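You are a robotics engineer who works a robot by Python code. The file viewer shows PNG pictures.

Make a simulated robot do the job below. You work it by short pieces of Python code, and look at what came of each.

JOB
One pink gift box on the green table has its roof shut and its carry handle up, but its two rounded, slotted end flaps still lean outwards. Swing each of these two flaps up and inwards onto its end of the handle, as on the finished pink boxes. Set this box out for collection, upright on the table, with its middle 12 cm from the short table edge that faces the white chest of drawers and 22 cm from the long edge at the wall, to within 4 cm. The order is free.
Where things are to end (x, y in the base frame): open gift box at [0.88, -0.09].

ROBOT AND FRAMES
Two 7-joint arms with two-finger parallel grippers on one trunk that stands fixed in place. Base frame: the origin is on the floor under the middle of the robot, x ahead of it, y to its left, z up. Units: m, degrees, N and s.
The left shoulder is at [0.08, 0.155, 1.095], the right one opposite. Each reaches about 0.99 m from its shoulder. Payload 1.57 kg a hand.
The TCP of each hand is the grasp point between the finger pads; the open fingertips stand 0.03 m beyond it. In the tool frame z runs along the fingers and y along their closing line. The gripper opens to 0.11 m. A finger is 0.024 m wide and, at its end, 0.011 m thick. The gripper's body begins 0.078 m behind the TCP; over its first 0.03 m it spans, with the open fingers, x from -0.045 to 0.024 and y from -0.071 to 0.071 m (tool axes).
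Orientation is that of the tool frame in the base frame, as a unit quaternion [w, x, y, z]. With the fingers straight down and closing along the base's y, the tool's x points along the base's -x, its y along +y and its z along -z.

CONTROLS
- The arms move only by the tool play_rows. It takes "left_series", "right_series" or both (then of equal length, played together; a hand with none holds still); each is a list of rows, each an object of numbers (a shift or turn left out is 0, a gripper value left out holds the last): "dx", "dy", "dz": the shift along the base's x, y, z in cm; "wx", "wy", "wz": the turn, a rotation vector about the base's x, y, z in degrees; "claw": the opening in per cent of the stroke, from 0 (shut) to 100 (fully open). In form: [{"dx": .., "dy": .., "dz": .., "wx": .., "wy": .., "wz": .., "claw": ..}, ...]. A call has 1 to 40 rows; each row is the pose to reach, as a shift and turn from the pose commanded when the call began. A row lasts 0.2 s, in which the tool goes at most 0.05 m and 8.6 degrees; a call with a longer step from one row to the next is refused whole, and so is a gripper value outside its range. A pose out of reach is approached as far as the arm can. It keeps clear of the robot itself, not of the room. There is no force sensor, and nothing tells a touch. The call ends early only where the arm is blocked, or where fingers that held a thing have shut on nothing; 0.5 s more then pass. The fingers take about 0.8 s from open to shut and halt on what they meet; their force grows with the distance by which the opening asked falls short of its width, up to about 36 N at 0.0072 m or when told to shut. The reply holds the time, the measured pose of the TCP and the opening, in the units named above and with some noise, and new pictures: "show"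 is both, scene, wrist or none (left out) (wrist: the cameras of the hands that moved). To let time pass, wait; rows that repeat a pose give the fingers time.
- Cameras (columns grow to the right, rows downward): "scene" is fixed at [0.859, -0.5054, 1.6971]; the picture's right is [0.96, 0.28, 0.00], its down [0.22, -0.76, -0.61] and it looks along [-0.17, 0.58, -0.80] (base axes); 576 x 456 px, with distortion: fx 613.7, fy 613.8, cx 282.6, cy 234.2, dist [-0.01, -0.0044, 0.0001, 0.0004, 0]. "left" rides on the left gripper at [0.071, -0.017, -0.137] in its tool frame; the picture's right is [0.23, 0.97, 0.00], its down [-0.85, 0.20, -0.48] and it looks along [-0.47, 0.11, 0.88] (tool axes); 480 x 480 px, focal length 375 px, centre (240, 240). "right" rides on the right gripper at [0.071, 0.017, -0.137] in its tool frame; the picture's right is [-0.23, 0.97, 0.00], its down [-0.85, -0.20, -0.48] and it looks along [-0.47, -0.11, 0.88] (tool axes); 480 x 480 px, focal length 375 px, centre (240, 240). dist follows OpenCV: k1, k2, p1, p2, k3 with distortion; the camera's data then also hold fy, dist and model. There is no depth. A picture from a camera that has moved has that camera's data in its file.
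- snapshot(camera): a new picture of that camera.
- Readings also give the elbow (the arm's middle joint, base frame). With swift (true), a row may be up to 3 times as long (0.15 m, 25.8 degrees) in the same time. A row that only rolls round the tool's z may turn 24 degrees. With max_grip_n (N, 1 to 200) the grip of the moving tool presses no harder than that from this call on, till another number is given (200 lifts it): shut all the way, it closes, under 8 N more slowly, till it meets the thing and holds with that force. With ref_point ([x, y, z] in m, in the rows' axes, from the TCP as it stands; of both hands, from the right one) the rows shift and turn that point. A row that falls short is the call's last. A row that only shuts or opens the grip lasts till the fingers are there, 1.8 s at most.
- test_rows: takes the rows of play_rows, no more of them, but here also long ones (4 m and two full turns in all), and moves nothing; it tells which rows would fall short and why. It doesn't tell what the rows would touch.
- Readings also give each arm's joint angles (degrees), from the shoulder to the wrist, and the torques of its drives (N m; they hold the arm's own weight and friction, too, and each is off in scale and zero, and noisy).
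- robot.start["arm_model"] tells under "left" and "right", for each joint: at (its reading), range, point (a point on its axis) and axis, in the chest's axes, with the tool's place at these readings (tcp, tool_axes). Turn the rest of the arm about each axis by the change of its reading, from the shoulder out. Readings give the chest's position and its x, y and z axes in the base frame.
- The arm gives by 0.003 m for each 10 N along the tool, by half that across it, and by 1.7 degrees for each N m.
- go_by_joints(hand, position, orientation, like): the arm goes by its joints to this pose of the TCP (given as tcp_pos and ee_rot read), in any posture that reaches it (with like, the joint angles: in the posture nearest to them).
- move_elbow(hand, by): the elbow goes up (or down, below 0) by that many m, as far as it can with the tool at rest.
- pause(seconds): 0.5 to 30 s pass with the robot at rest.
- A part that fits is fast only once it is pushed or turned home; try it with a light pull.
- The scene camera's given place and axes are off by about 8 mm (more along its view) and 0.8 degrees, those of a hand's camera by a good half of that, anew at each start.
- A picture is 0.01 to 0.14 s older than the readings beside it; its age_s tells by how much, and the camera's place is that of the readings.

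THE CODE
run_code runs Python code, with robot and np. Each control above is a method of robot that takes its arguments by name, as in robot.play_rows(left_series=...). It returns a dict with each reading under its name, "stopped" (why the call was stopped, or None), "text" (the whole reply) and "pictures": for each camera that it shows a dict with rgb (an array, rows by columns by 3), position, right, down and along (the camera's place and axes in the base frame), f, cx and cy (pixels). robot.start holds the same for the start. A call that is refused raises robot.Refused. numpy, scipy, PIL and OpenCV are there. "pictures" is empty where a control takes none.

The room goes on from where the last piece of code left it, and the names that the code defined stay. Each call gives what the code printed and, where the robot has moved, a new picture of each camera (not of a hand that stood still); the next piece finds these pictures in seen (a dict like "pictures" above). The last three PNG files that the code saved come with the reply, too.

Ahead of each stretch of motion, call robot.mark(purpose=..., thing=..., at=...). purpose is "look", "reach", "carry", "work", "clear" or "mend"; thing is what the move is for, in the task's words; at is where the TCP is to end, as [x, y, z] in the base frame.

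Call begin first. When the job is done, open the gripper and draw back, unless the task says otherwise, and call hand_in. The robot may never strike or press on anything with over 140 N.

Request:
begin()

```text
The code runs in /workdir/runs/start0.
time: 0.0
left_tcp_pos: [0.5395, 0.1735, 1.0685]
left_ee_rot: [0.0, 0.0, 1.0, 0.001]
left_grip_width: 0.1098
left_joint angles: [-4.3, 15.1, -2.6, 106.6, -9.9, 58.9, 7.0]
left_joint torques: [-0.79, -20.64, 0.59, -8.24, 0.05, -0.2, 0.05]
left_elbow: [0.2204, 0.2056, 1.4614]
right_tcp_pos: [0.5989, -0.2594, 1.0554]
right_ee_rot: [0.0, 0.0, 1.0, 0.0]
right_grip_width: 0.1102
right_joint angles: [5.7, 23.7, -2.8, 93.4, -9.0, 61.8, -4.1]
right_joint torques: [-0.76, -20.51, 1.23, -9.79, 0.09, 0.2, 0.24]
right_elbow: [0.2711, -0.2306, 1.4312]
chest position: [0.0829, -0.0013, 1.0946]
chest axes: [[1.0, 0.0004, -0.0032], [-0.0004, 1.0, 0.0002], [0.0032, -0.0002, 1.0]]
at 0 s; pictures: scene, right, left
```

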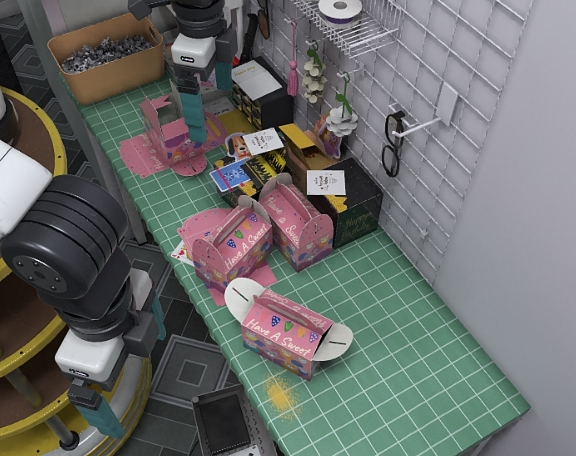

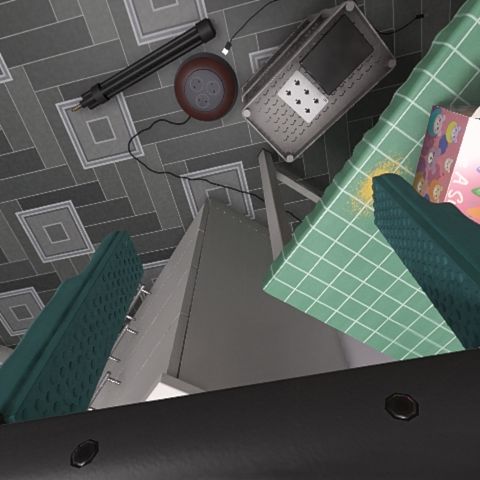

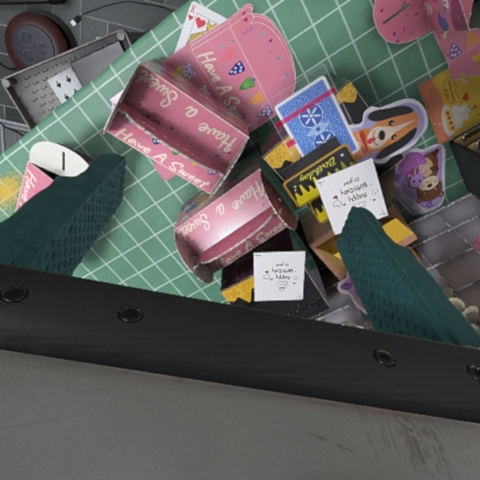

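```python
import numpy as np, cv2, os
from PIL import Image
print(robot.start.keys())
P=robot.start['pictures']
for k,v in P.items():
    print(k,{a:b for a,b in v.items() if a!='rgb'})
print(robot.start['arm_model'])
def crop(rgb,box,s,name):
    x0,y0,x1,y1=box
    im=Image.fromarray(np.asarray(rgb).astype(np.uint8)).crop(box).resize(((x1-x0)*s,(y1-y0)*s),Image.BICUBIC)
    im.save(name)
crop(P['scene']['rgb'],(0,0,576,456),2,'s0.png')
crop(P['scene']['rgb'],(210,260,370,400),7,'s1.png')
crop(P['scene']['rgb'],(180,160,350,310),7,'s2.png')
```

```text
dict_keys(['stopped', 'text', 'time', 'left_tcp_pos', 'left_ee_rot', 'left_grip_width', 'left_joint angles', 'left_joint torques', 'left_elbow', 'right_tcp_pos', 'right_ee_rot', 'right_grip_width', 'right_joint angles', 'right_joint torques', 'right_elbow', 'chest position', 'chest axes', 'pictures', 'arm_model'])
scene {'position': array([ 0.859 , -0.5054,  1.6971]), 'right': array([0.9611, 0.2761, 0.    ]), 'down': array([ 0.2196, -0.7645, -0.6061]), 'along': array([-0.1673,  0.5825, -0.7954]), 'f': 613.7, 'cx': 282.6, 'cy': 234.2, 'fy': 613.8, 'dist': array([-0.01  , -0.0044,  0.0001,  0.0004,  0.    ]), 'model': 'radial', 'age_s': 0.05}
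right {'position': array([ 0.5279, -0.2437,  1.1953]), 'right': array([ 0.2262,  0.974 , -0.    ]), 'down': array([ 0.8559, -0.1987,  0.4774]), 'along': array([ 0.465 , -0.1081, -0.8787]), 'f': 374.6, 'cx': 240.0, 'cy': 240.0, 'age_s': 0.035}
left {'position': array([0.4684, 0.156 , 1.2064]), 'right': array([-0.2289,  0.9735, -0.001 ]), 'down': array([0.8548, 0.2014, 0.4782]), 'along': array([ 0.4658,  0.1087, -0.8782]), 'f': 374.6, 'cx': 240.0, 'cy': 240.0, 'age_s': 0.054}
{'left': {'at': [-4.31, 15.09, -2.6, 106.59, -9.93, 58.88, 6.99], 'range': [[-129.0, 129.0], [-84.0, 118.0], [-147.0, 147.0], [2.0, 147.0], [-164.0, 164.0], [-115.0, 115.0], [-172.0, 172.0]], 'point': [[-0.003, 0.1313, -0.1477], [-0.0035, 0.1552, 0.0003], [0.0267, 0.171, 0.113], [0.1344, 0.2054, 0.3661], [0.2494, 0.198, 0.3417], [0.451, 0.1734, 0.2205], [0.4514, 0.1734, 0.1505]], 'axis': [[-0.0031, 0.1595, 0.9872], [0.0757, 0.9844, -0.1588], [-0.2566, -0.1346, -0.9571], [0.0319, 0.9885, -0.1476], [-0.8525, 0.104, 0.5122], [0.1213, 0.9926, 0.0004], [-0.0054, 0.0002, 1.0]], 'slides': [False, False, False, False, False, False, False], 'tcp': [0.4523, 0.1734, -0.0225], 'tool_axes': [[-1.0, -0.0004, -0.0054], [-0.0004, 1.0, -0.0002], [0.0054, -0.0002, -1.0]]}, 'right': {'at': [5.68, 23.68, -2.8, 93.39, -9.01, 61.8, -4.08], 'range': [[-129.0, 129.0], [-84.0, 118.0], [-147.0, 147.0], [2.0, 147.0], [-164.0, 164.0], [-115.0, 115.0], [-172.0, 172.0]], 'point': [[-0.003, -0.1309, -0.1477], [-0.0035, -0.1548, 0.0004], [0.0432, -0.1766, 0.1062], [0.1871, -0.2302, 0.337], [0.3025, -0.2444, 0.3186], [0.511, -0.2592, 0.2079], [0.5114, -0.2592, 0.1379]], 'axis': [[0.0031, 0.1591, -0.9872], [0.0985, 0.9824, 0.1587], [0.3968, -0.185, 0.8991], [0.143, 0.98, 0.1386], [0.8816, -0.0625, -0.4678], [0.0707, 0.9975, 0.0001], [0.0053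, -0.0002, -1.0]], 'slides': [False, False, False, False, False, False, False], 'tcp': [0.5123, -0.2593, -0.0351], 'tool_axes': [[-1.0, -0.0004, -0.0053], [-0.0004, 1.0, -0.0002], [0.0053, -0.0002, -1.0]]}}
at 0 s; pictures: s0.png, s1.png, s2.png
```

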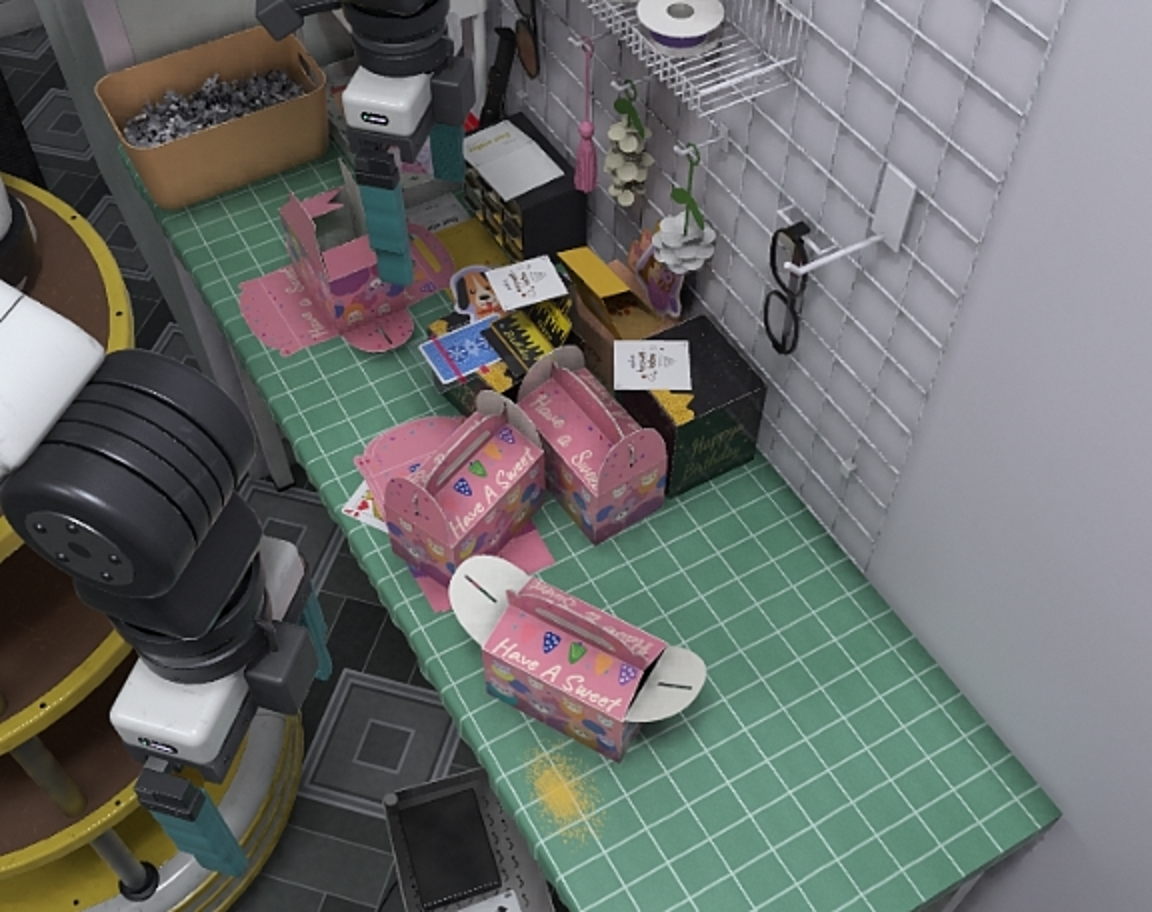

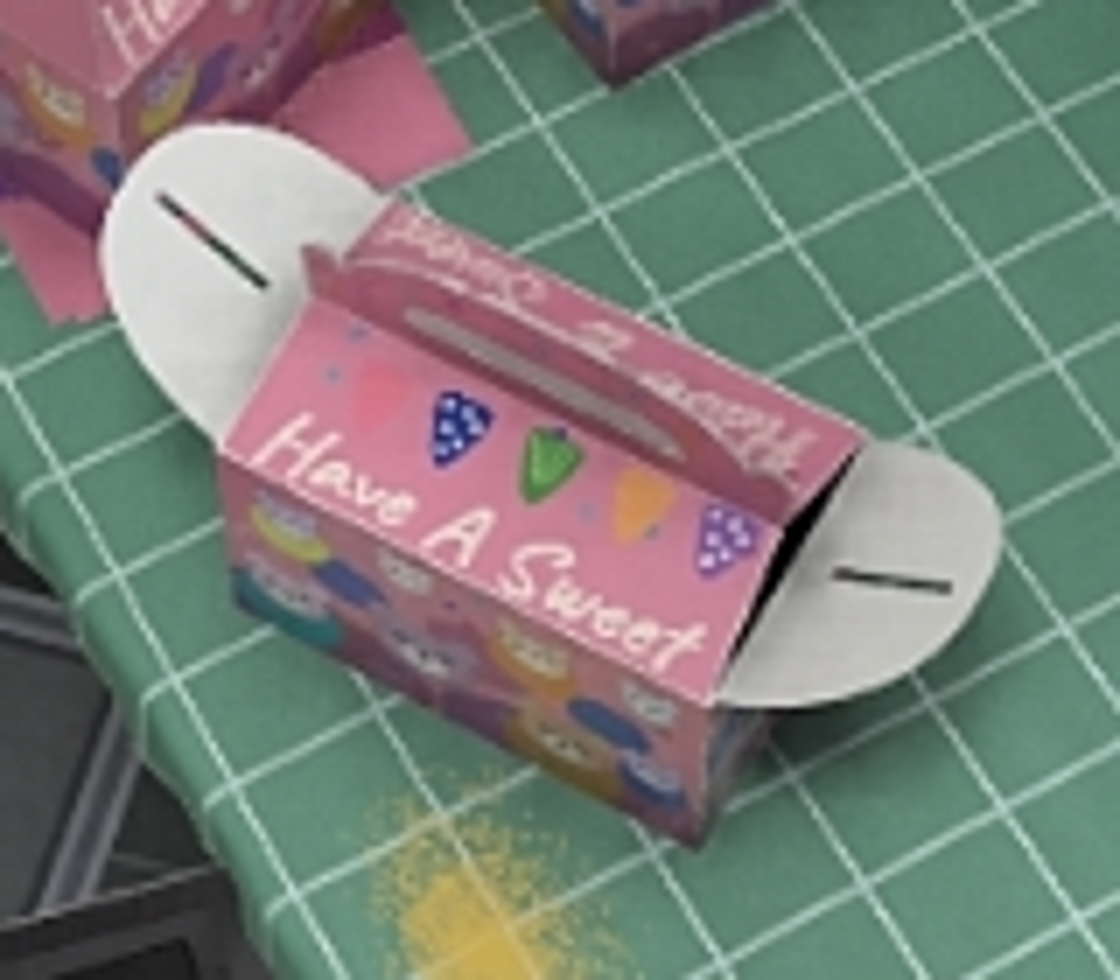

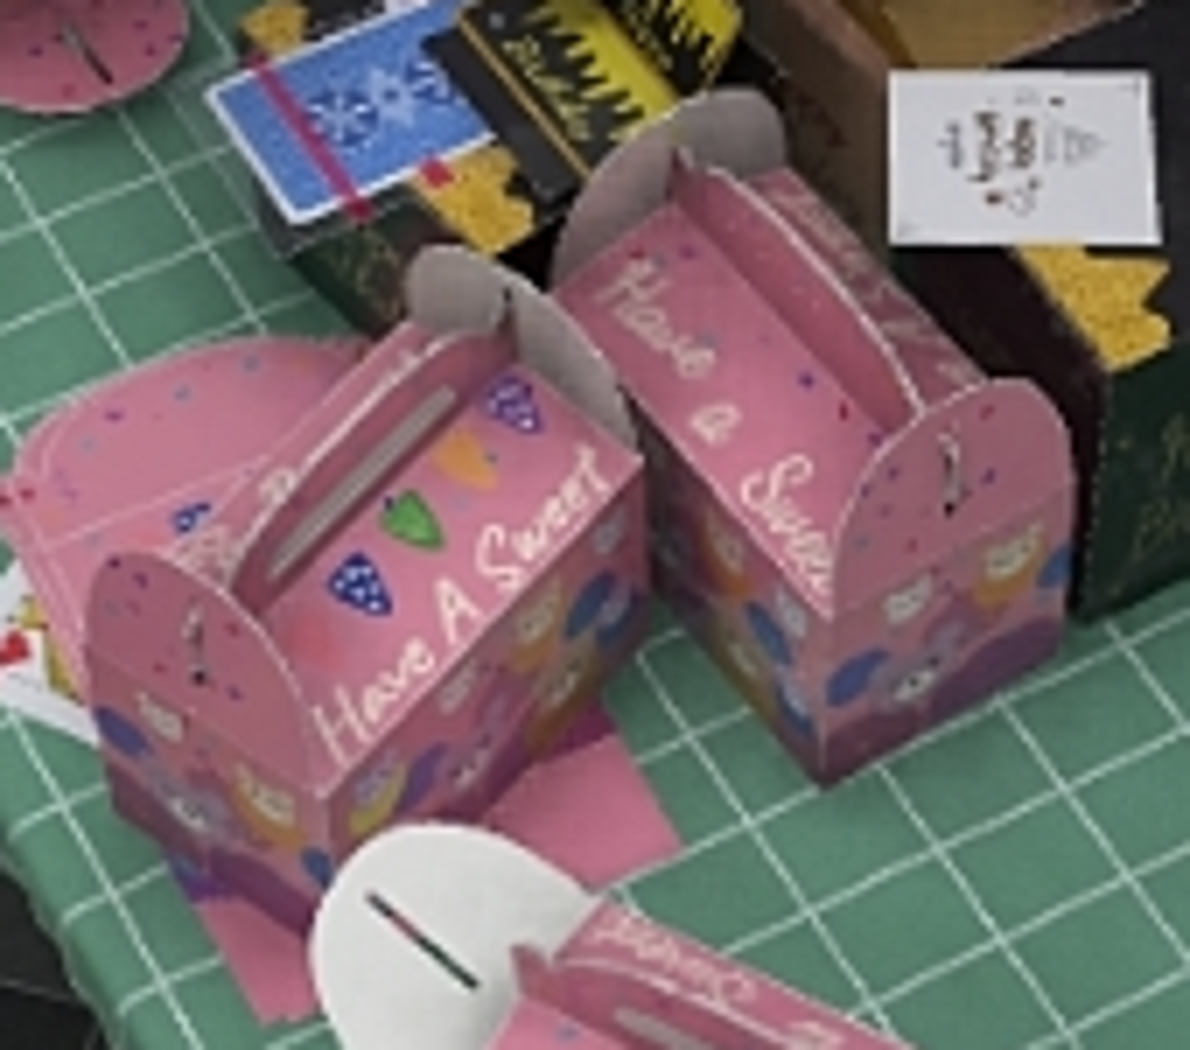

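```python
crop(P['right']['rgb'],(240,0,480,380),4,'s0.png')
crop(P['left']['rgb'],(0,0,320,320),4,'s1.png')
crop(P['left']['rgb'],(0,120,130,230),9,'s2.png')
```

```text
at 0 s; pictures: s0.png, s1.png, s2.png
```

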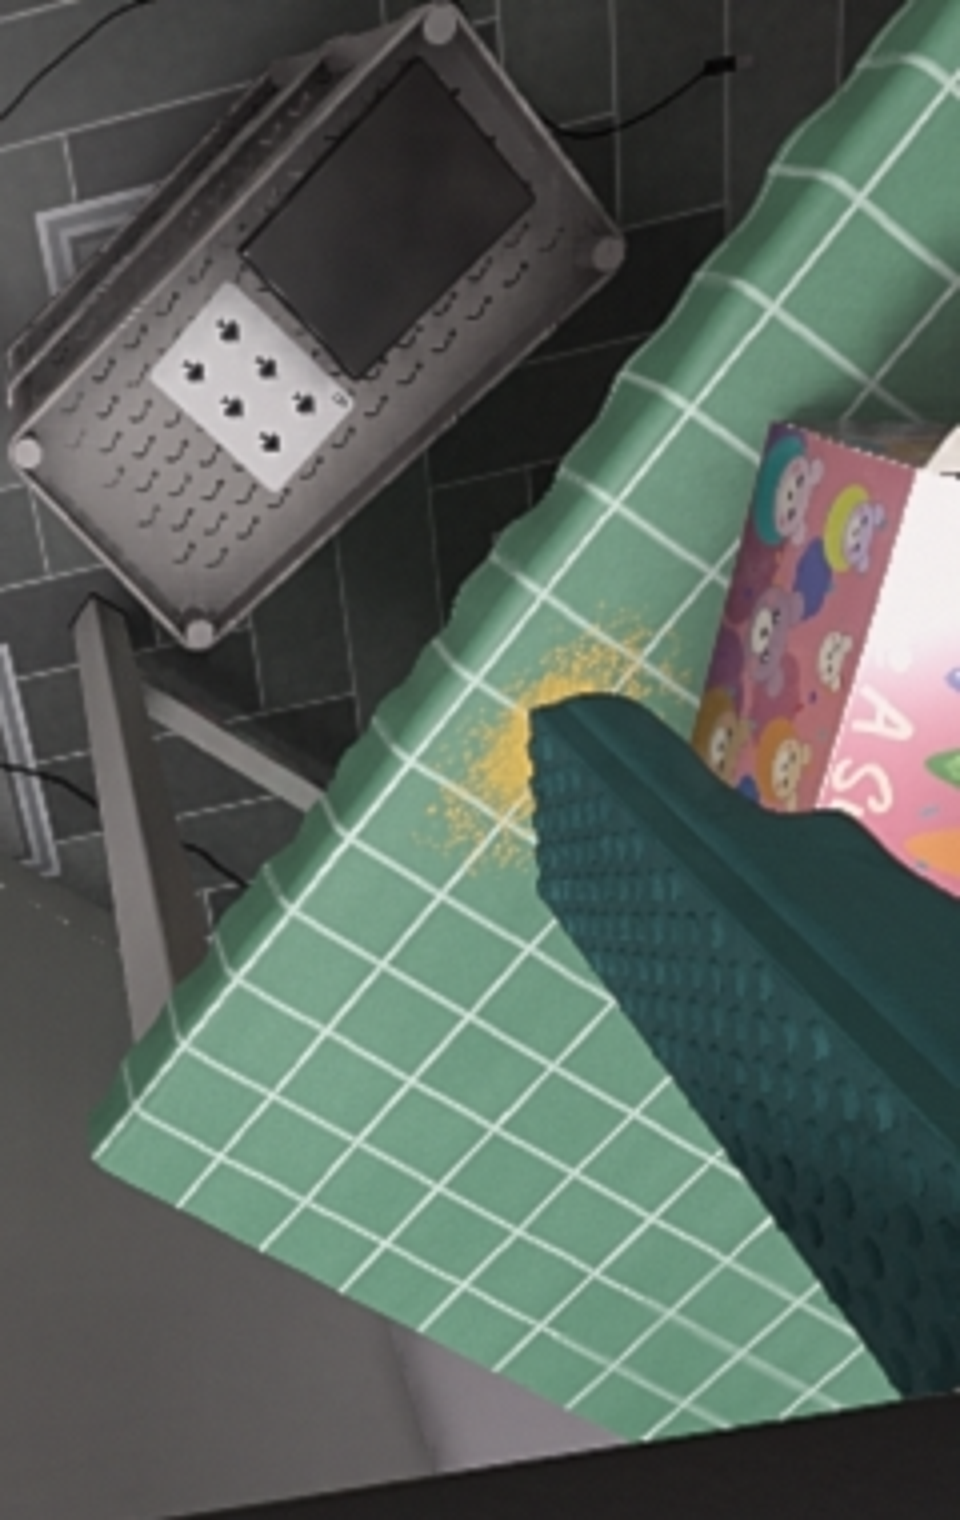

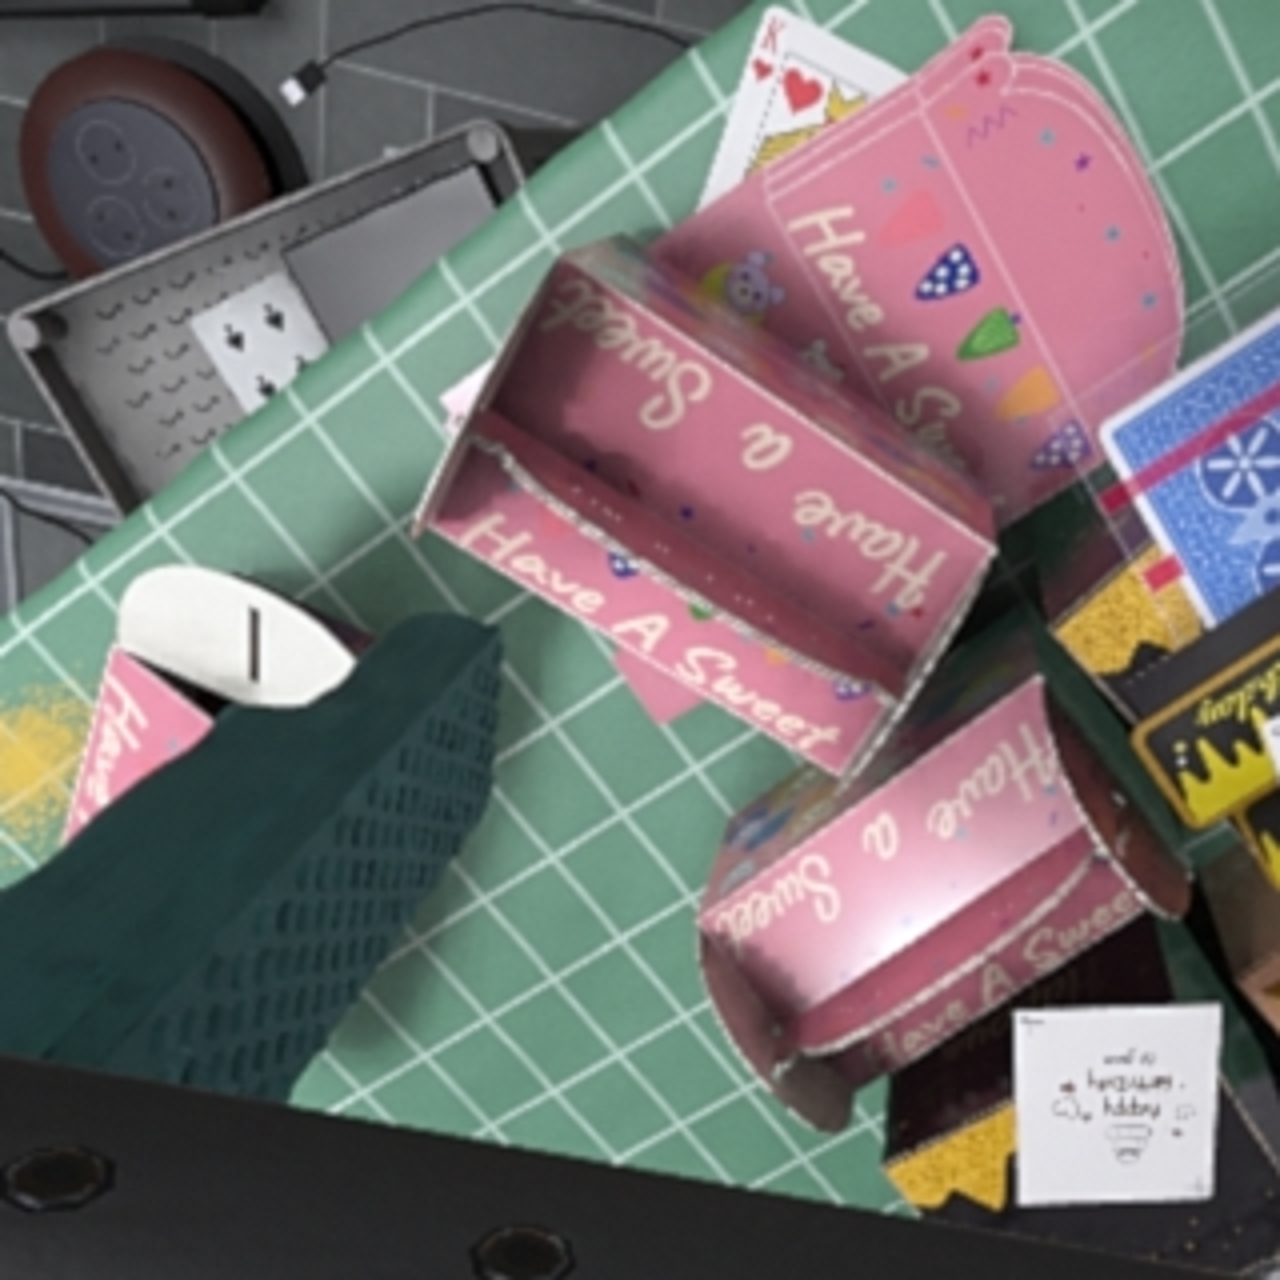

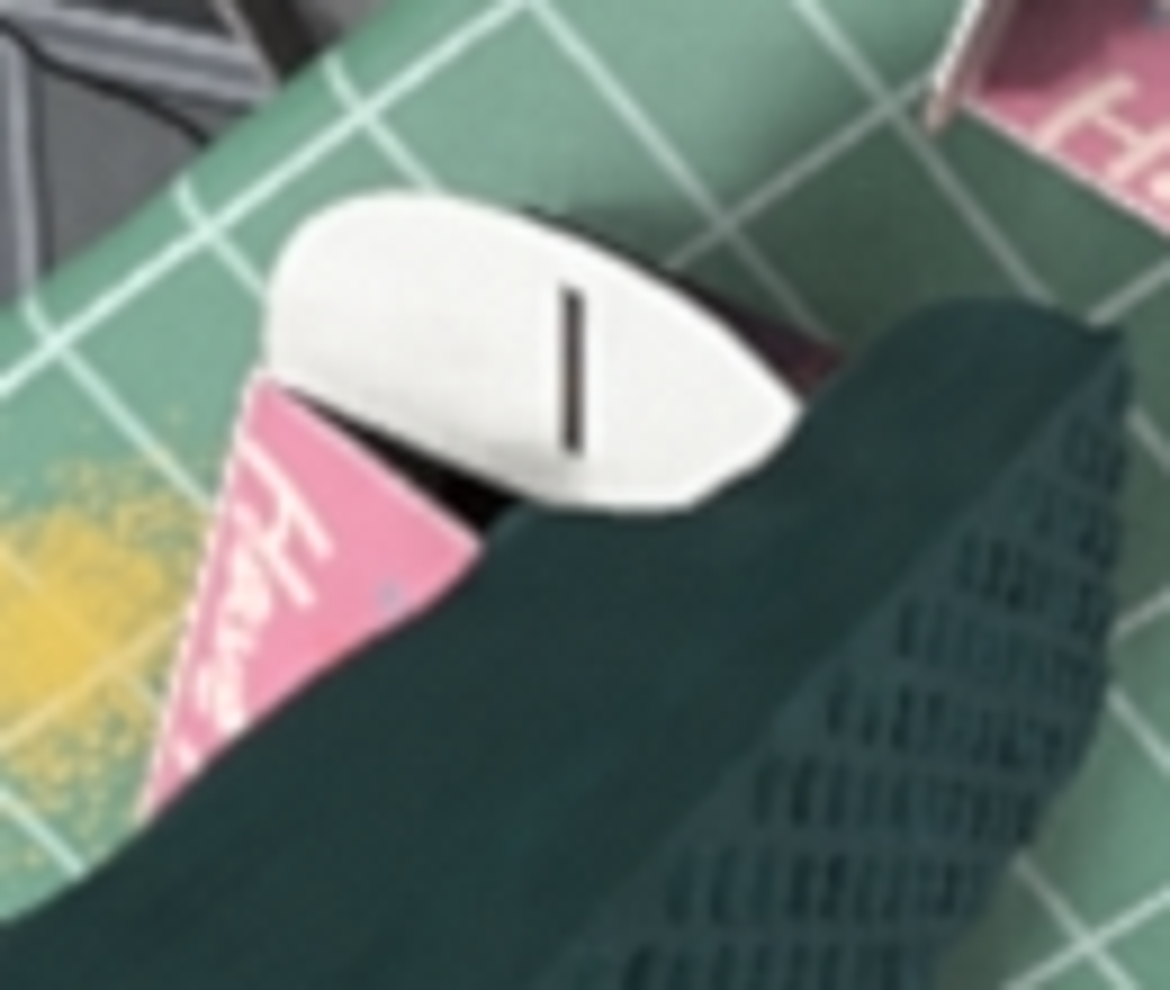

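```python
np.set_printoptions(precision=4,suppress=True)
def ray(c,u,v):
    fx=c['f'];fy=c.get('fy',fx)
    if 'dist' in c:
        K=np.array([[fx,0,c['cx']],[0,fy,c['cy']],[0,0,1.]])
        x,y=cv2.undistortPoints(np.array([[[u,v]]],float),K,np.array(c['dist']))[0,0]
    else: x,y=(u-c['cx'])/fx,(v-c['cy'])/fy
    d=np.array(c['along'])+x*np.array(c['right'])+y*np.array(c['down'])
    return np.array(c['position']),d/np.linalg.norm(d)
def proj(c,p):
    p=np.atleast_2d(p)-np.array(c['position'])
    x=p@np.array(c['right']);y=p@np.array(c['down']);z=p@np.array(c['along'])
    x=x/z;y=y/z
    if 'dist' in c:
        k1,k2,p1,p2,k3=c['dist'];r2=x*x+y*y;k=1+k1*r2+k2*r2*r2+k3*r2**3
        x,y=x*k+2*p1*x*y+p2*(r2+2*x*x),y*k+p1*(r2+2*y*y)+2*p2*x*y
    return np.stack([c['cx']+c['f']*x,c['cy']+c.get('fy',c['f'])*y],1)
def tri(obs):
    A=np.zeros((3,3));b=np.zeros(3);R=[]
    for c,u,v in obs:
        o,d=ray(c,u,v);M=np.eye(3)-np.outer(d,d);A+=M;b+=M@o;R.append((o,M))
    p=np.linalg.solve(A,b)
    return p,[round(float(np.linalg.norm(M@(p-o))),4) for o,M in R]
def onz(c,u,v,z):
    o,d=ray(c,u,v);return o+d*(z-o[2])/d[2]
S,L,Rr=P['scene'],P['left'],P['right']
s1=lambda X,Y:(S,210+X/7,260+Y/7)
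s2=lambda X,Y:(S,180+X/7,160+Y/7)
l1=lambda X,Y:(L,X/4,Y/4)
l2=lambda X,Y:(L,X/9,120+Y/9)
r1=lambda X,Y:(Rr,240+X/4,Y/4)
print('A',tri([s1(220,448),l2(258,372),r1(918,472)]))
print('A sl',tri([s1(220,448),l2(258,372)]))
print('A sr',tri([s1(220,448),r1(918,472)]))
print('A lr',tri([l2(258,372),r1(918,472)]))
print('B',tri([s1(237,607),r1(773,424)]))
print('slot out',tri([s1(158,196),l2(572,288)]))
print('slot in',tri([s1(268,287),l2(572,455)]))
print('fin1 corner H',tri([s2(328,797),l1(425,528)]))
print('fin1 corner t',tri([s2(642,458),l1(843,778)]))
print('fin2 corner ',tri([s2(832,617),l1(703,915)]))
print('pink sheet corner',tri([s2(682,850),l1(665,723)]))
print('card',tri([s2(890,72),l1(1220,1005)]),tri([s2(892,243),l1(1013,1010)]),tri([s2(1160,243),l1(1018,1205)]))
print('blue card',tri([s2(205,93),l1(1100,428)]))
```

```text
A (array([ 0.6494, -0.0415,  0.7995]), [0.0076, 0.0087, 0.0086])
A sl (array([ 0.6497, -0.0458,  0.7916]), [0.0059, 0.0059])
A sr (array([ 0.6538, -0.0355,  0.7924]), [0.0065, 0.0065])
A lr (array([ 0.6426, -0.0397,  0.8109]), [0.0058, 0.0058])
B (array([ 0.6543, -0.0355,  0.7099]), [0.0065, 0.0065])
slot out (array([0.6198, 0.0026, 0.817 ]), [0.0055, 0.0055])
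slot in (array([ 0.6487, -0.0044,  0.7986]), [0.0059, 0.0059])
fin1 corner H (array([0.5949, 0.0392, 0.7967]), [0.0058, 0.0058])
fin1 corner t (array([0.6402, 0.1635, 0.7958]), [0.0062, 0.0062])
fin2 corner  (array([0.7001, 0.1307, 0.7881]), [0.008, 0.008])
pink sheet corner (array([0.6688, 0.1001, 0.7115]), [0.0064, 0.0064])
card (array([0.6746, 0.2881, 0.8241]), [0.0079, 0.0079]) (array([0.6905, 0.2282, 0.8243]), [0.0078, 0.0078]) (array([0.7603, 0.2476, 0.8243]), [0.0076, 0.0076])
blue card (array([0.5152, 0.1983, 0.8683]), [0.0016, 0.0016])
at 0 s; pictures: none, as the robot has not moved
```

```python
def rectify(c,z,x0=0.4,x1=1.15,y0=-0.4,y1=0.35,res=0.00075):
    xs=np.arange(x0,x1,res);ys=np.arange(y1,y0,-res)
    X,Y=np.meshgrid(xs,ys);pts=np.stack([X.ravel(),Y.ravel(),np.full(X.size,z)],1)
    uv=proj(c,pts).reshape(X.shape+(2,)).astype(np.float32)-0.5
    im=cv2.remap(np.asarray(c['rgb']).astype(np.uint8),uv[...,0],uv[...,1],cv2.INTER_CUBIC)
    for x in np.arange(np.ceil(x0*10)/10,x1,0.1):
        for y in np.arange(np.ceil(y0*10)/10,y1,0.1):
            p=(int((x-x0)/res),int((y1-y)/res));cv2.drawMarker(im,p,(255,0,0),cv2.MARKER_CROSS,10,1)
            cv2.putText(im,'%.1f,%.1f'%(x,y),(p[0]+3,p[1]-3),0,0.35,(255,255,0),1)
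    return im
for i,c in enumerate([S,L,Rr]): Image.fromarray(rectify(c,0.71)).save('s%d.png'%i)
```

```text
at 0 s; pictures: s0.png, s1.png, s2.png
```

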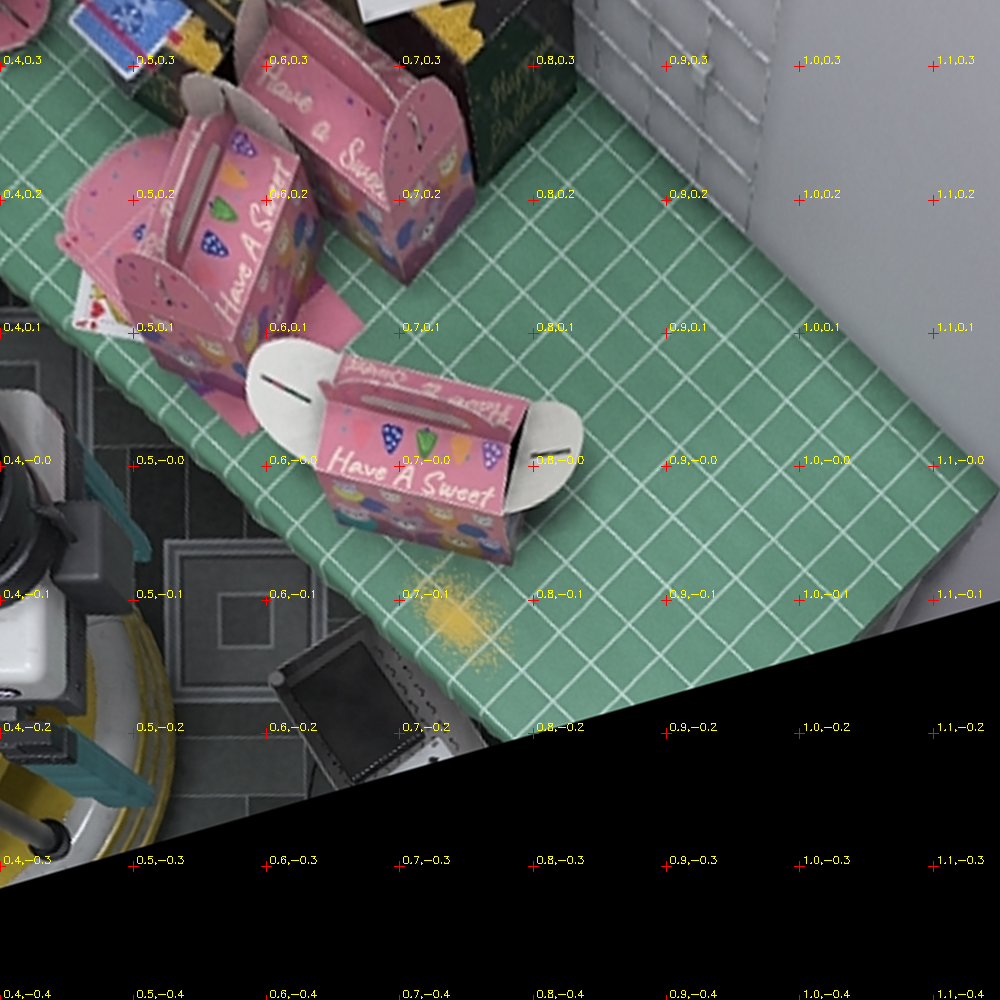

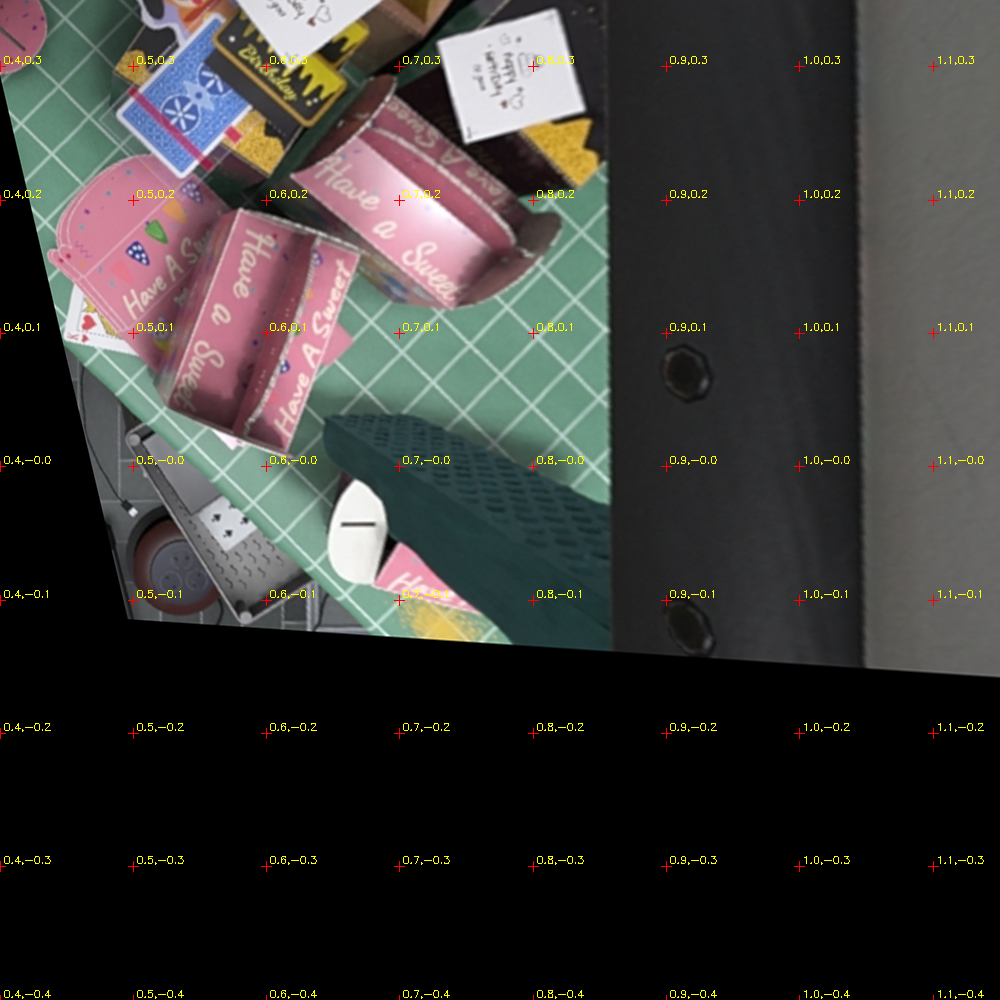

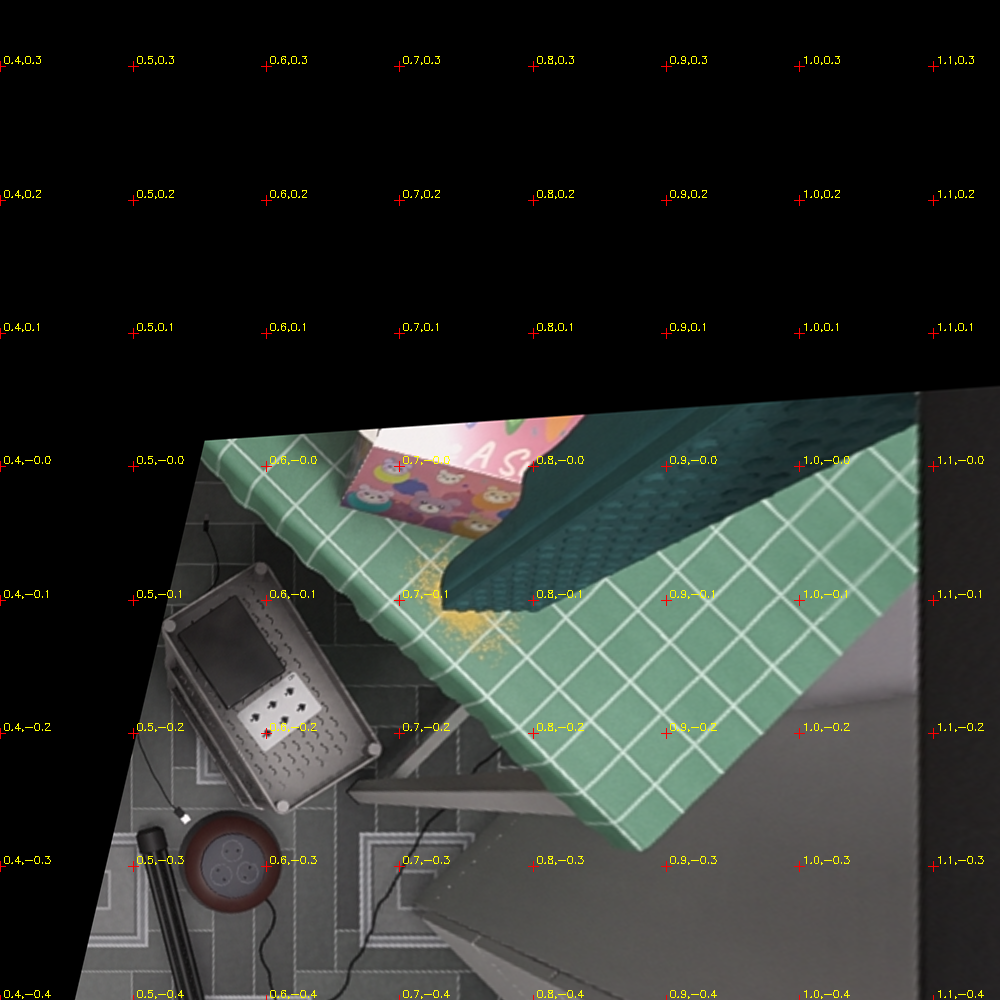

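```python
from scipy import ndimage as ndi
from scipy.optimize import least_squares
from scipy.spatial.transform import Rotation as Rot
def gridpts(c,z=0.71,yaw=-44.0,thr=0.6,res=0.00075,org=(0.75,0.0),ext=(-0.9,0.35,-0.2,0.35)):
    a=np.radians(yaw);ex=np.array([np.cos(a),np.sin(a),0]);ey=np.array([-np.sin(a),np.cos(a),0])
    us=np.arange(ext[0],ext[1],res);vs=np.arange(ext[2],ext[3],res)
    U,V=np.meshgrid(us,vs);pts=np.array([org[0],org[1],z])+U.reshape(-1,1)*ex+V.reshape(-1,1)*ey
    uv=proj(c,pts).reshape(U.shape+(2,)).astype(np.float32)-0.5
    zz=((pts-c['position'])@c['along']).reshape(U.shape); uv[zz<0.02]=-100
    im=cv2.remap(np.asarray(c['rgb']).astype(np.uint8),uv[...,0],uv[...,1],cv2.INTER_CUBIC)
    g=im[...,0].astype(np.float32)
    n=17;t=np.arange(-n,n+1);pr=np.exp(-t**2/(2*2.0**2))
    T=np.maximum(pr[None,:],pr[:,None]).astype(np.float32)
    m=cv2.matchTemplate(g,T,cv2.TM_CCOEFF_NORMED);m=np.pad(m,n)
    f=im.astype(float);green=((f[...,1]>f[...,0]+4)&(f[...,1]>f[...,2]+2)&(f[...,1]>65)).astype(float)
    green=ndi.uniform_filter(green,2*n+1)
    pk=(m==ndi.maximum_filter(m,25))&(m>thr)&(green>0.95)
    out=[]
    for r,q in zip(*np.nonzero(pk)):
        dq=0.5*(m[r,q-1]-m[r,q+1])/(m[r,q-1]-2*m[r,q]+m[r,q+1]);dr=0.5*(m[r-1,q]-m[r+1,q])/(m[r-1,q]-2*m[r,q]+m[r+1,q])
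        u,v=us[q]+dq*res,vs[r]+dr*res
        p=np.array([org[0],org[1],z])+u*ex+v*ey
        out.append([u,v,*proj(c,p)[0],m[r,q]])
        cv2.circle(im,(int(q),int(r)),5,(255,0,0),1)
    return np.array(out),im[::-1]
G={}
ims=[]
for k,c in zip('SLR',[S,L,Rr]):
    G[k],im=gridpts(c);print(k,len(G[k]));ims.append(im)
Image.fromarray(np.vstack(ims)).resize((1000,1320)).save('s0.png')
for k in 'SLR':
    g=G[k];print(k);print(g[(abs(g[:,0])<0.2)&(abs(g[:,1])<0.13)][:,:2].round(3).tolist())
crop(S['rgb'],(40,260,180,450),6,'s1.png')
crop(S['rgb'],(160,20,250,160),8,'s2.png')
```

```text
S 305
L 61
R 103
S
[[0.07, -0.121], [0.102, -0.121], [0.004, -0.12], [0.036, -0.121], [-0.029, -0.12], [-0.144, -0.119], [-0.128, -0.119], [-0.111, -0.119], [-0.095, -0.119], [-0.078, -0.119], [-0.062, -0.119], [-0.194, -0.118], [-0.178, -0.118], [-0.161, -0.118], [0.135, -0.107], [-0.062, -0.104], [-0.095, -0.104], [0.003, -0.099], [0.136, -0.081], [0.151, -0.081], [0.168, -0.082], [0.168, -0.066], [0.136, -0.066], [0.186, -0.041], [0.136, -0.041], [0.153, -0.041], [0.169, -0.041], [0.087, -0.04], [0.103, -0.04], [0.118, -0.041], [0.103, -0.024], [0.136, -0.02], [0.169, -0.015], [0.136, -0.0], [0.152, -0.0], [0.169, -0.0], [0.185, -0.001], [0.103, 0.0], [0.12, 0.0], [0.103, 0.016], [0.169, 0.015], [0.136, 0.025], [0.186, 0.039], [0.119, 0.04], [0.136, 0.04], [0.154, 0.04], [0.169, 0.04], [0.103, 0.041], [-0.16, 0.043], [-0.143, 0.043], [-0.127, 0.043], [-0.111, 0.043], [-0.094, 0.043], [0.136, 0.056], [0.104, 0.056], [-0.061, 0.058], [0.17, 0.065], [-0.094, 0.067], [0.121, 0.081], [0.137, 0.081], [0.152, 0.081], [0.17, 0.08], [0.185, 0.08], [0.071, 0.081], [0.088, 0.081], [0.104, 0.081], [-0.078, 0.083], [-0.061, 0.083], [-0.045, 0.083], [-0.028, 0.083], [-0.012, 0.082], [-0.11, 0.084],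 [-0.094, 0.083], [0.005, 0.098], [-0.094, 0.099], [-0.061, 0.099], [-0.028, 0.1], [0.038, 0.101], [0.104, 0.104], [0.17, 0.105], [0.071, 0.106], [0.137, 0.106], [0.137, 0.121], [0.153, 0.121], [0.17, 0.121], [0.186, 0.121], [0.089, 0.122], [0.104, 0.122], [0.12, 0.121], [0.021, 0.123], [0.038, 0.122], [0.055, 0.122], [0.071, 0.122], [-0.061, 0.123], [-0.043, 0.123], [-0.028, 0.123], [-0.012, 0.123], [0.005, 0.123], [-0.109, 0.124], [-0.094, 0.124], [-0.078, 0.124]]
L
[[-0.162, -0.13], [-0.064, -0.116], [-0.097, -0.115], [-0.112, -0.011], [-0.096, -0.011], [-0.095, 0.01], [-0.046, 0.028], [-0.03, 0.027], [-0.111, 0.028], [-0.095, 0.028], [-0.078, 0.028], [-0.062, 0.028], [-0.128, 0.028], [-0.03, 0.043], [-0.062, 0.044], [-0.095, 0.051], [0.002, 0.051], [0.067, 0.066], [0.019, 0.067], [0.035, 0.067], [0.051, 0.066], [-0.046, 0.067], [-0.03, 0.067], [-0.013, 0.067], [0.003, 0.067], [-0.077, 0.068], [-0.062, 0.067], [0.035, 0.082], [0.003, 0.083], [-0.062, 0.083], [-0.03, 0.084], [0.019, 0.106], [-0.062, 0.107], [-0.045, 0.107], [-0.029, 0.107], [-0.013, 0.107], [0.003, 0.106], [0.003, 0.123], [-0.029, 0.123]]
R
[[0.164, -0.113], [0.197, -0.114], [0.096, -0.113], [0.13, -0.113], [0.062, -0.112], [-0.005, -0.111], [0.029, -0.112], [-0.038, -0.111], [-0.088, -0.11], [-0.072, -0.11], [-0.121, -0.11], [-0.106, -0.11], [0.131, -0.098], [0.164, -0.098], [-0.038, -0.096], [-0.072, -0.095], [-0.106, -0.094], [0.198, -0.094], [-0.005, -0.09], [0.165, -0.087], [0.198, -0.072], [0.131, -0.071], [0.147, -0.072], [0.165, -0.072], [0.181, -0.072], [0.165, -0.056], [0.132, -0.055], [0.199, -0.053], [0.166, -0.03], [0.184, -0.031], [0.2, -0.031], [0.132, -0.03], [0.148, -0.03], [0.166, -0.004], [0.167, 0.012], [0.184, 0.011], [0.149, 0.012], [0.167, 0.031], [0.185, 0.053], [0.167, 0.053],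 [0.186, 0.095]]
at 0 s; pictures: s0.png, s1.png, s2.png
```

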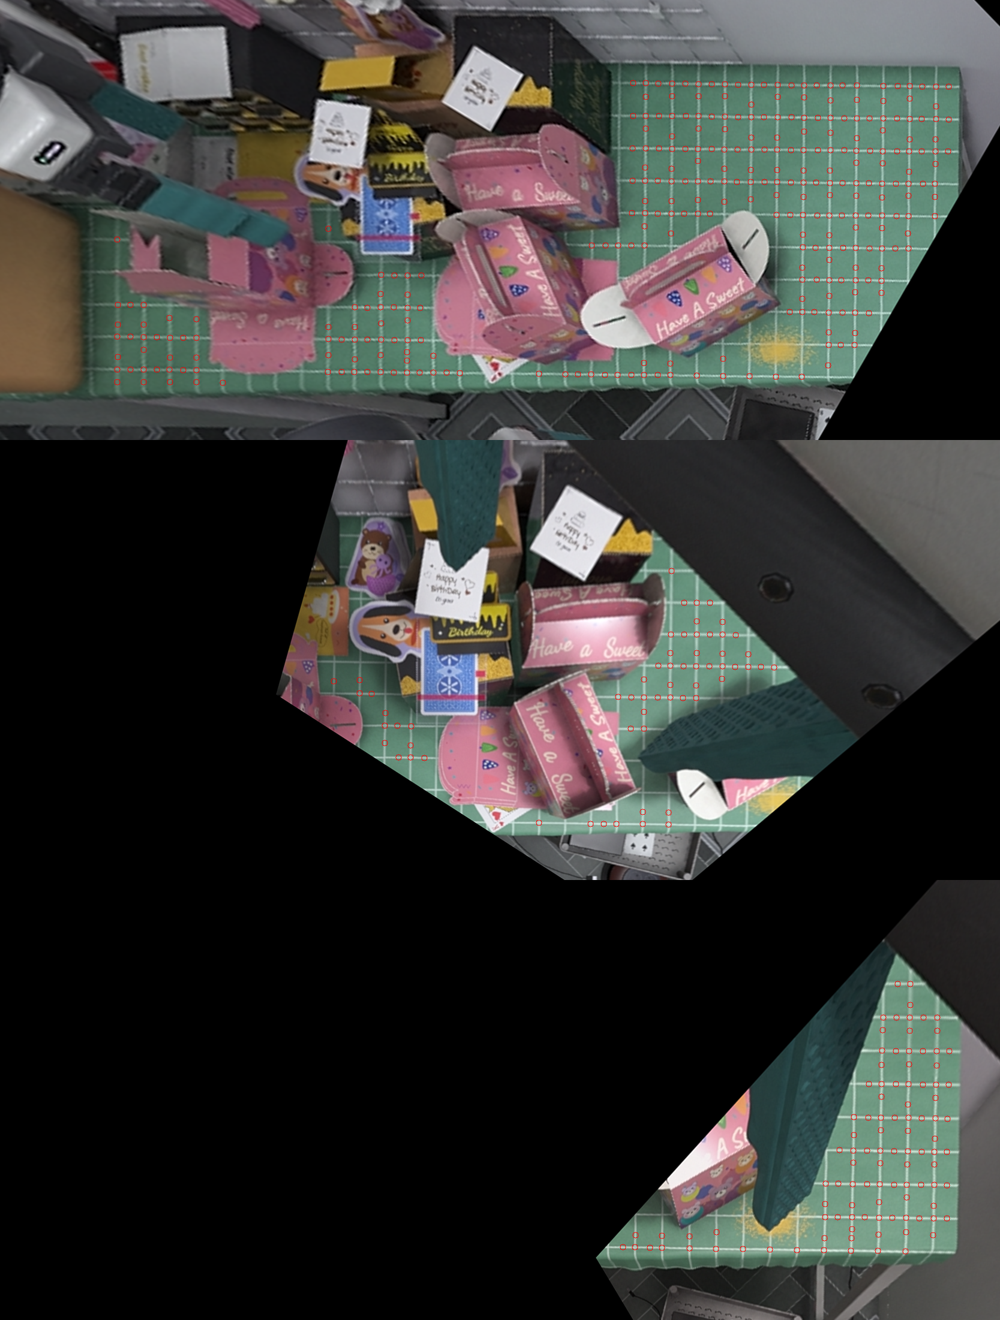

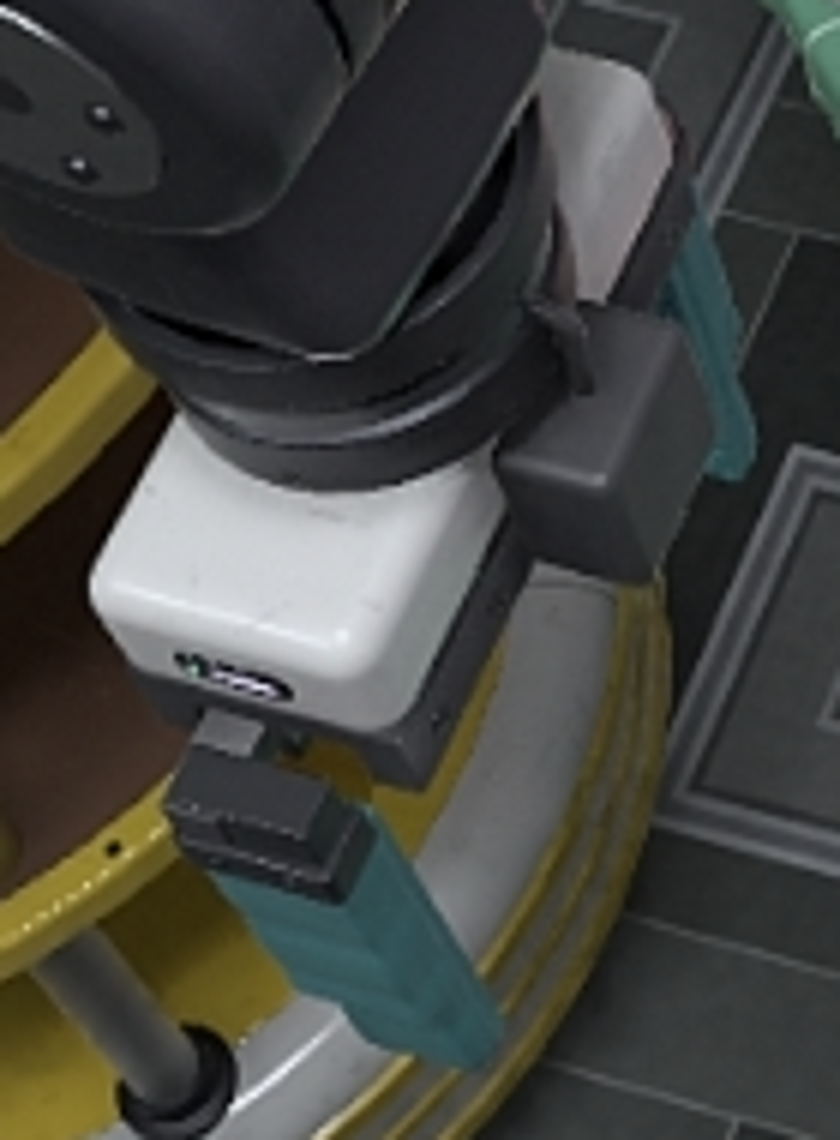

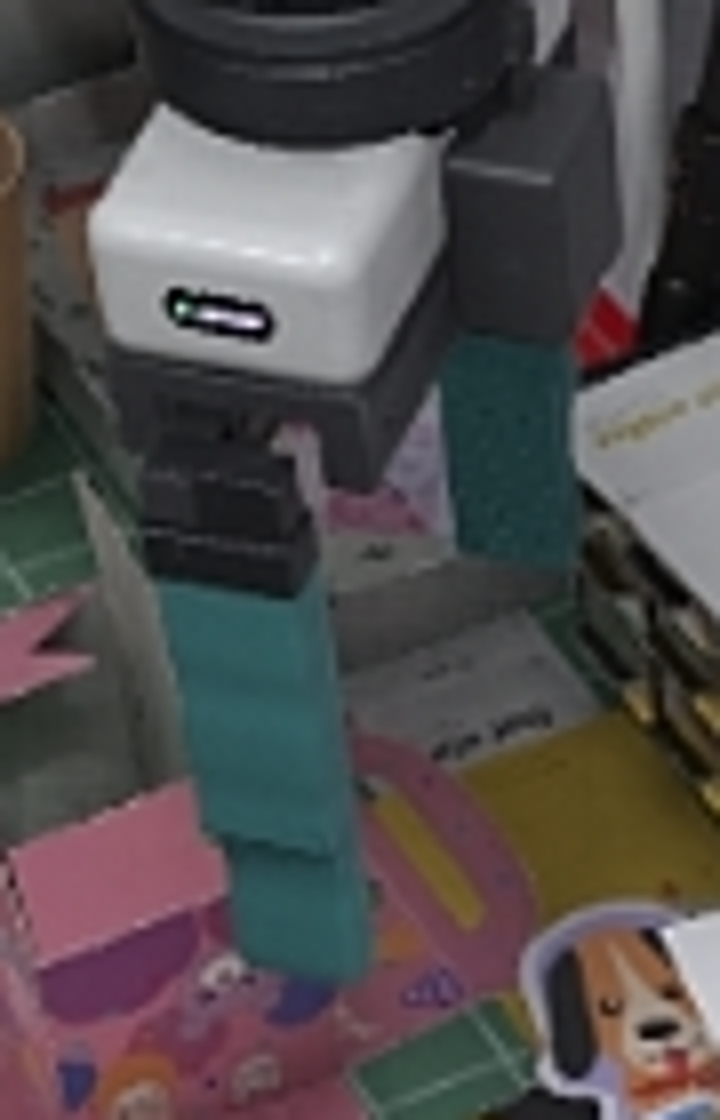

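```python
for k,c in zip('SLR',[S,L,Rr]):
    G[k],im=gridpts(c,thr=0.85);print(k,len(G[k]))
init={'S':(0.004,0.033,-0.120,0.0405),'L':(0.002,0.0325,-0.130,0.0395),'R':(-0.005,0.0339,-0.112,0.0412)}
def index(g,ini):
    u0,a,v0,b=ini
    ij=np.stack([np.round((g[:,0]-u0)/a),np.round((g[:,1]-v0)/b)],1)
    sel=np.hypot(g[:,0],g[:,1])<0.25
    for rad in (0.35,0.5,0.7,1.0):
        H,_=cv2.findHomography(g[sel,:2],ij[sel],0)
        f=cv2.perspectiveTransform(g[None,:,:2],H)[0];ij=np.round(f)
        sel=(np.hypot(g[:,0],g[:,1])<rad)&(np.abs(f-ij).max(1)<0.15)
    print(sel.sum(),len(sel),np.abs(f-ij)[sel].max())
    return ij[sel],g[sel,2:4]
GI={k:index(G[k],init[k]) for k in 'SLR'}
def quatR(q): return Rot.from_quat([q[1],q[2],q[3],q[0]]).as_matrix()
def toolpose(r,h): return np.array(r[h+'_tcp_pos']),quatR(r[h+'_ee_rot'])
for h,(x0,y0,s) in (('left',(160,20,8)),('right',(40,260,6))):
    p,R=toolpose(robot.start,h)
    for t in ([.012,.055,.03],[-.012,.055,.03],[-.012,.066,.03],[.012,-.066,.03],[-.012,-.066,.03],[-.012,-.055,.03]):
        print(h,t,((proj(S,p+R@t)[0]-[x0,y0])*s).round(), proj(P[h],p+R@t)[0].round(1))
    print(h,[.012,-.055,.03],proj(P[h],p+R@[.012,-.055,.03])[0].round(1))
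crop(L['rgb'],(0,120,480,360),3,'s0.png')
crop(Rr['rgb'],(0,150,480,430),3,'s1.png')
```

```text
S 104
L 15
R 30
104 104 0.014197346714642123
15 15 0.005233100352532678
30 30 0.01339549829447595
left [0.012, 0.055, 0.03] [416. 569.] [357.4 209. ]
left [-0.012, 0.055, 0.03] [526. 590.] [340.  250.4]
left [-0.012, 0.066, 0.03] [544. 557.] [360.  254.7]
left [0.012, -0.066, 0.03] [198. 969.] [106.5 152.7]
left [-0.012, -0.066, 0.03] [316. 993.] [103.4 200.5]
left [-0.012, -0.055, 0.03] [337. 954.] [126.3 205.4]
left [0.012, -0.055, 0.03] [130.9 158.2]
right [0.012, 0.055, 0.03] [587. 417.] [352.1 156.6]
right [-0.012, 0.055, 0.03] [695. 445.] [356.4 203.5]
right [-0.012, 0.066, 0.03] [716. 400.] [379.1 198.8]
right [0.012, -0.066, 0.03] [319. 971.] [106.3 211. ]
right [-0.012, -0.066, 0.03] [ 437. 1006.] [124.2 251.7]
right [-0.012, -0.055, 0.03] [462. 951.] [144.  247.6]
right [0.012, -0.055, 0.03] [127.2 206.3]
at 0 s; pictures: s0.png, s1.png
```

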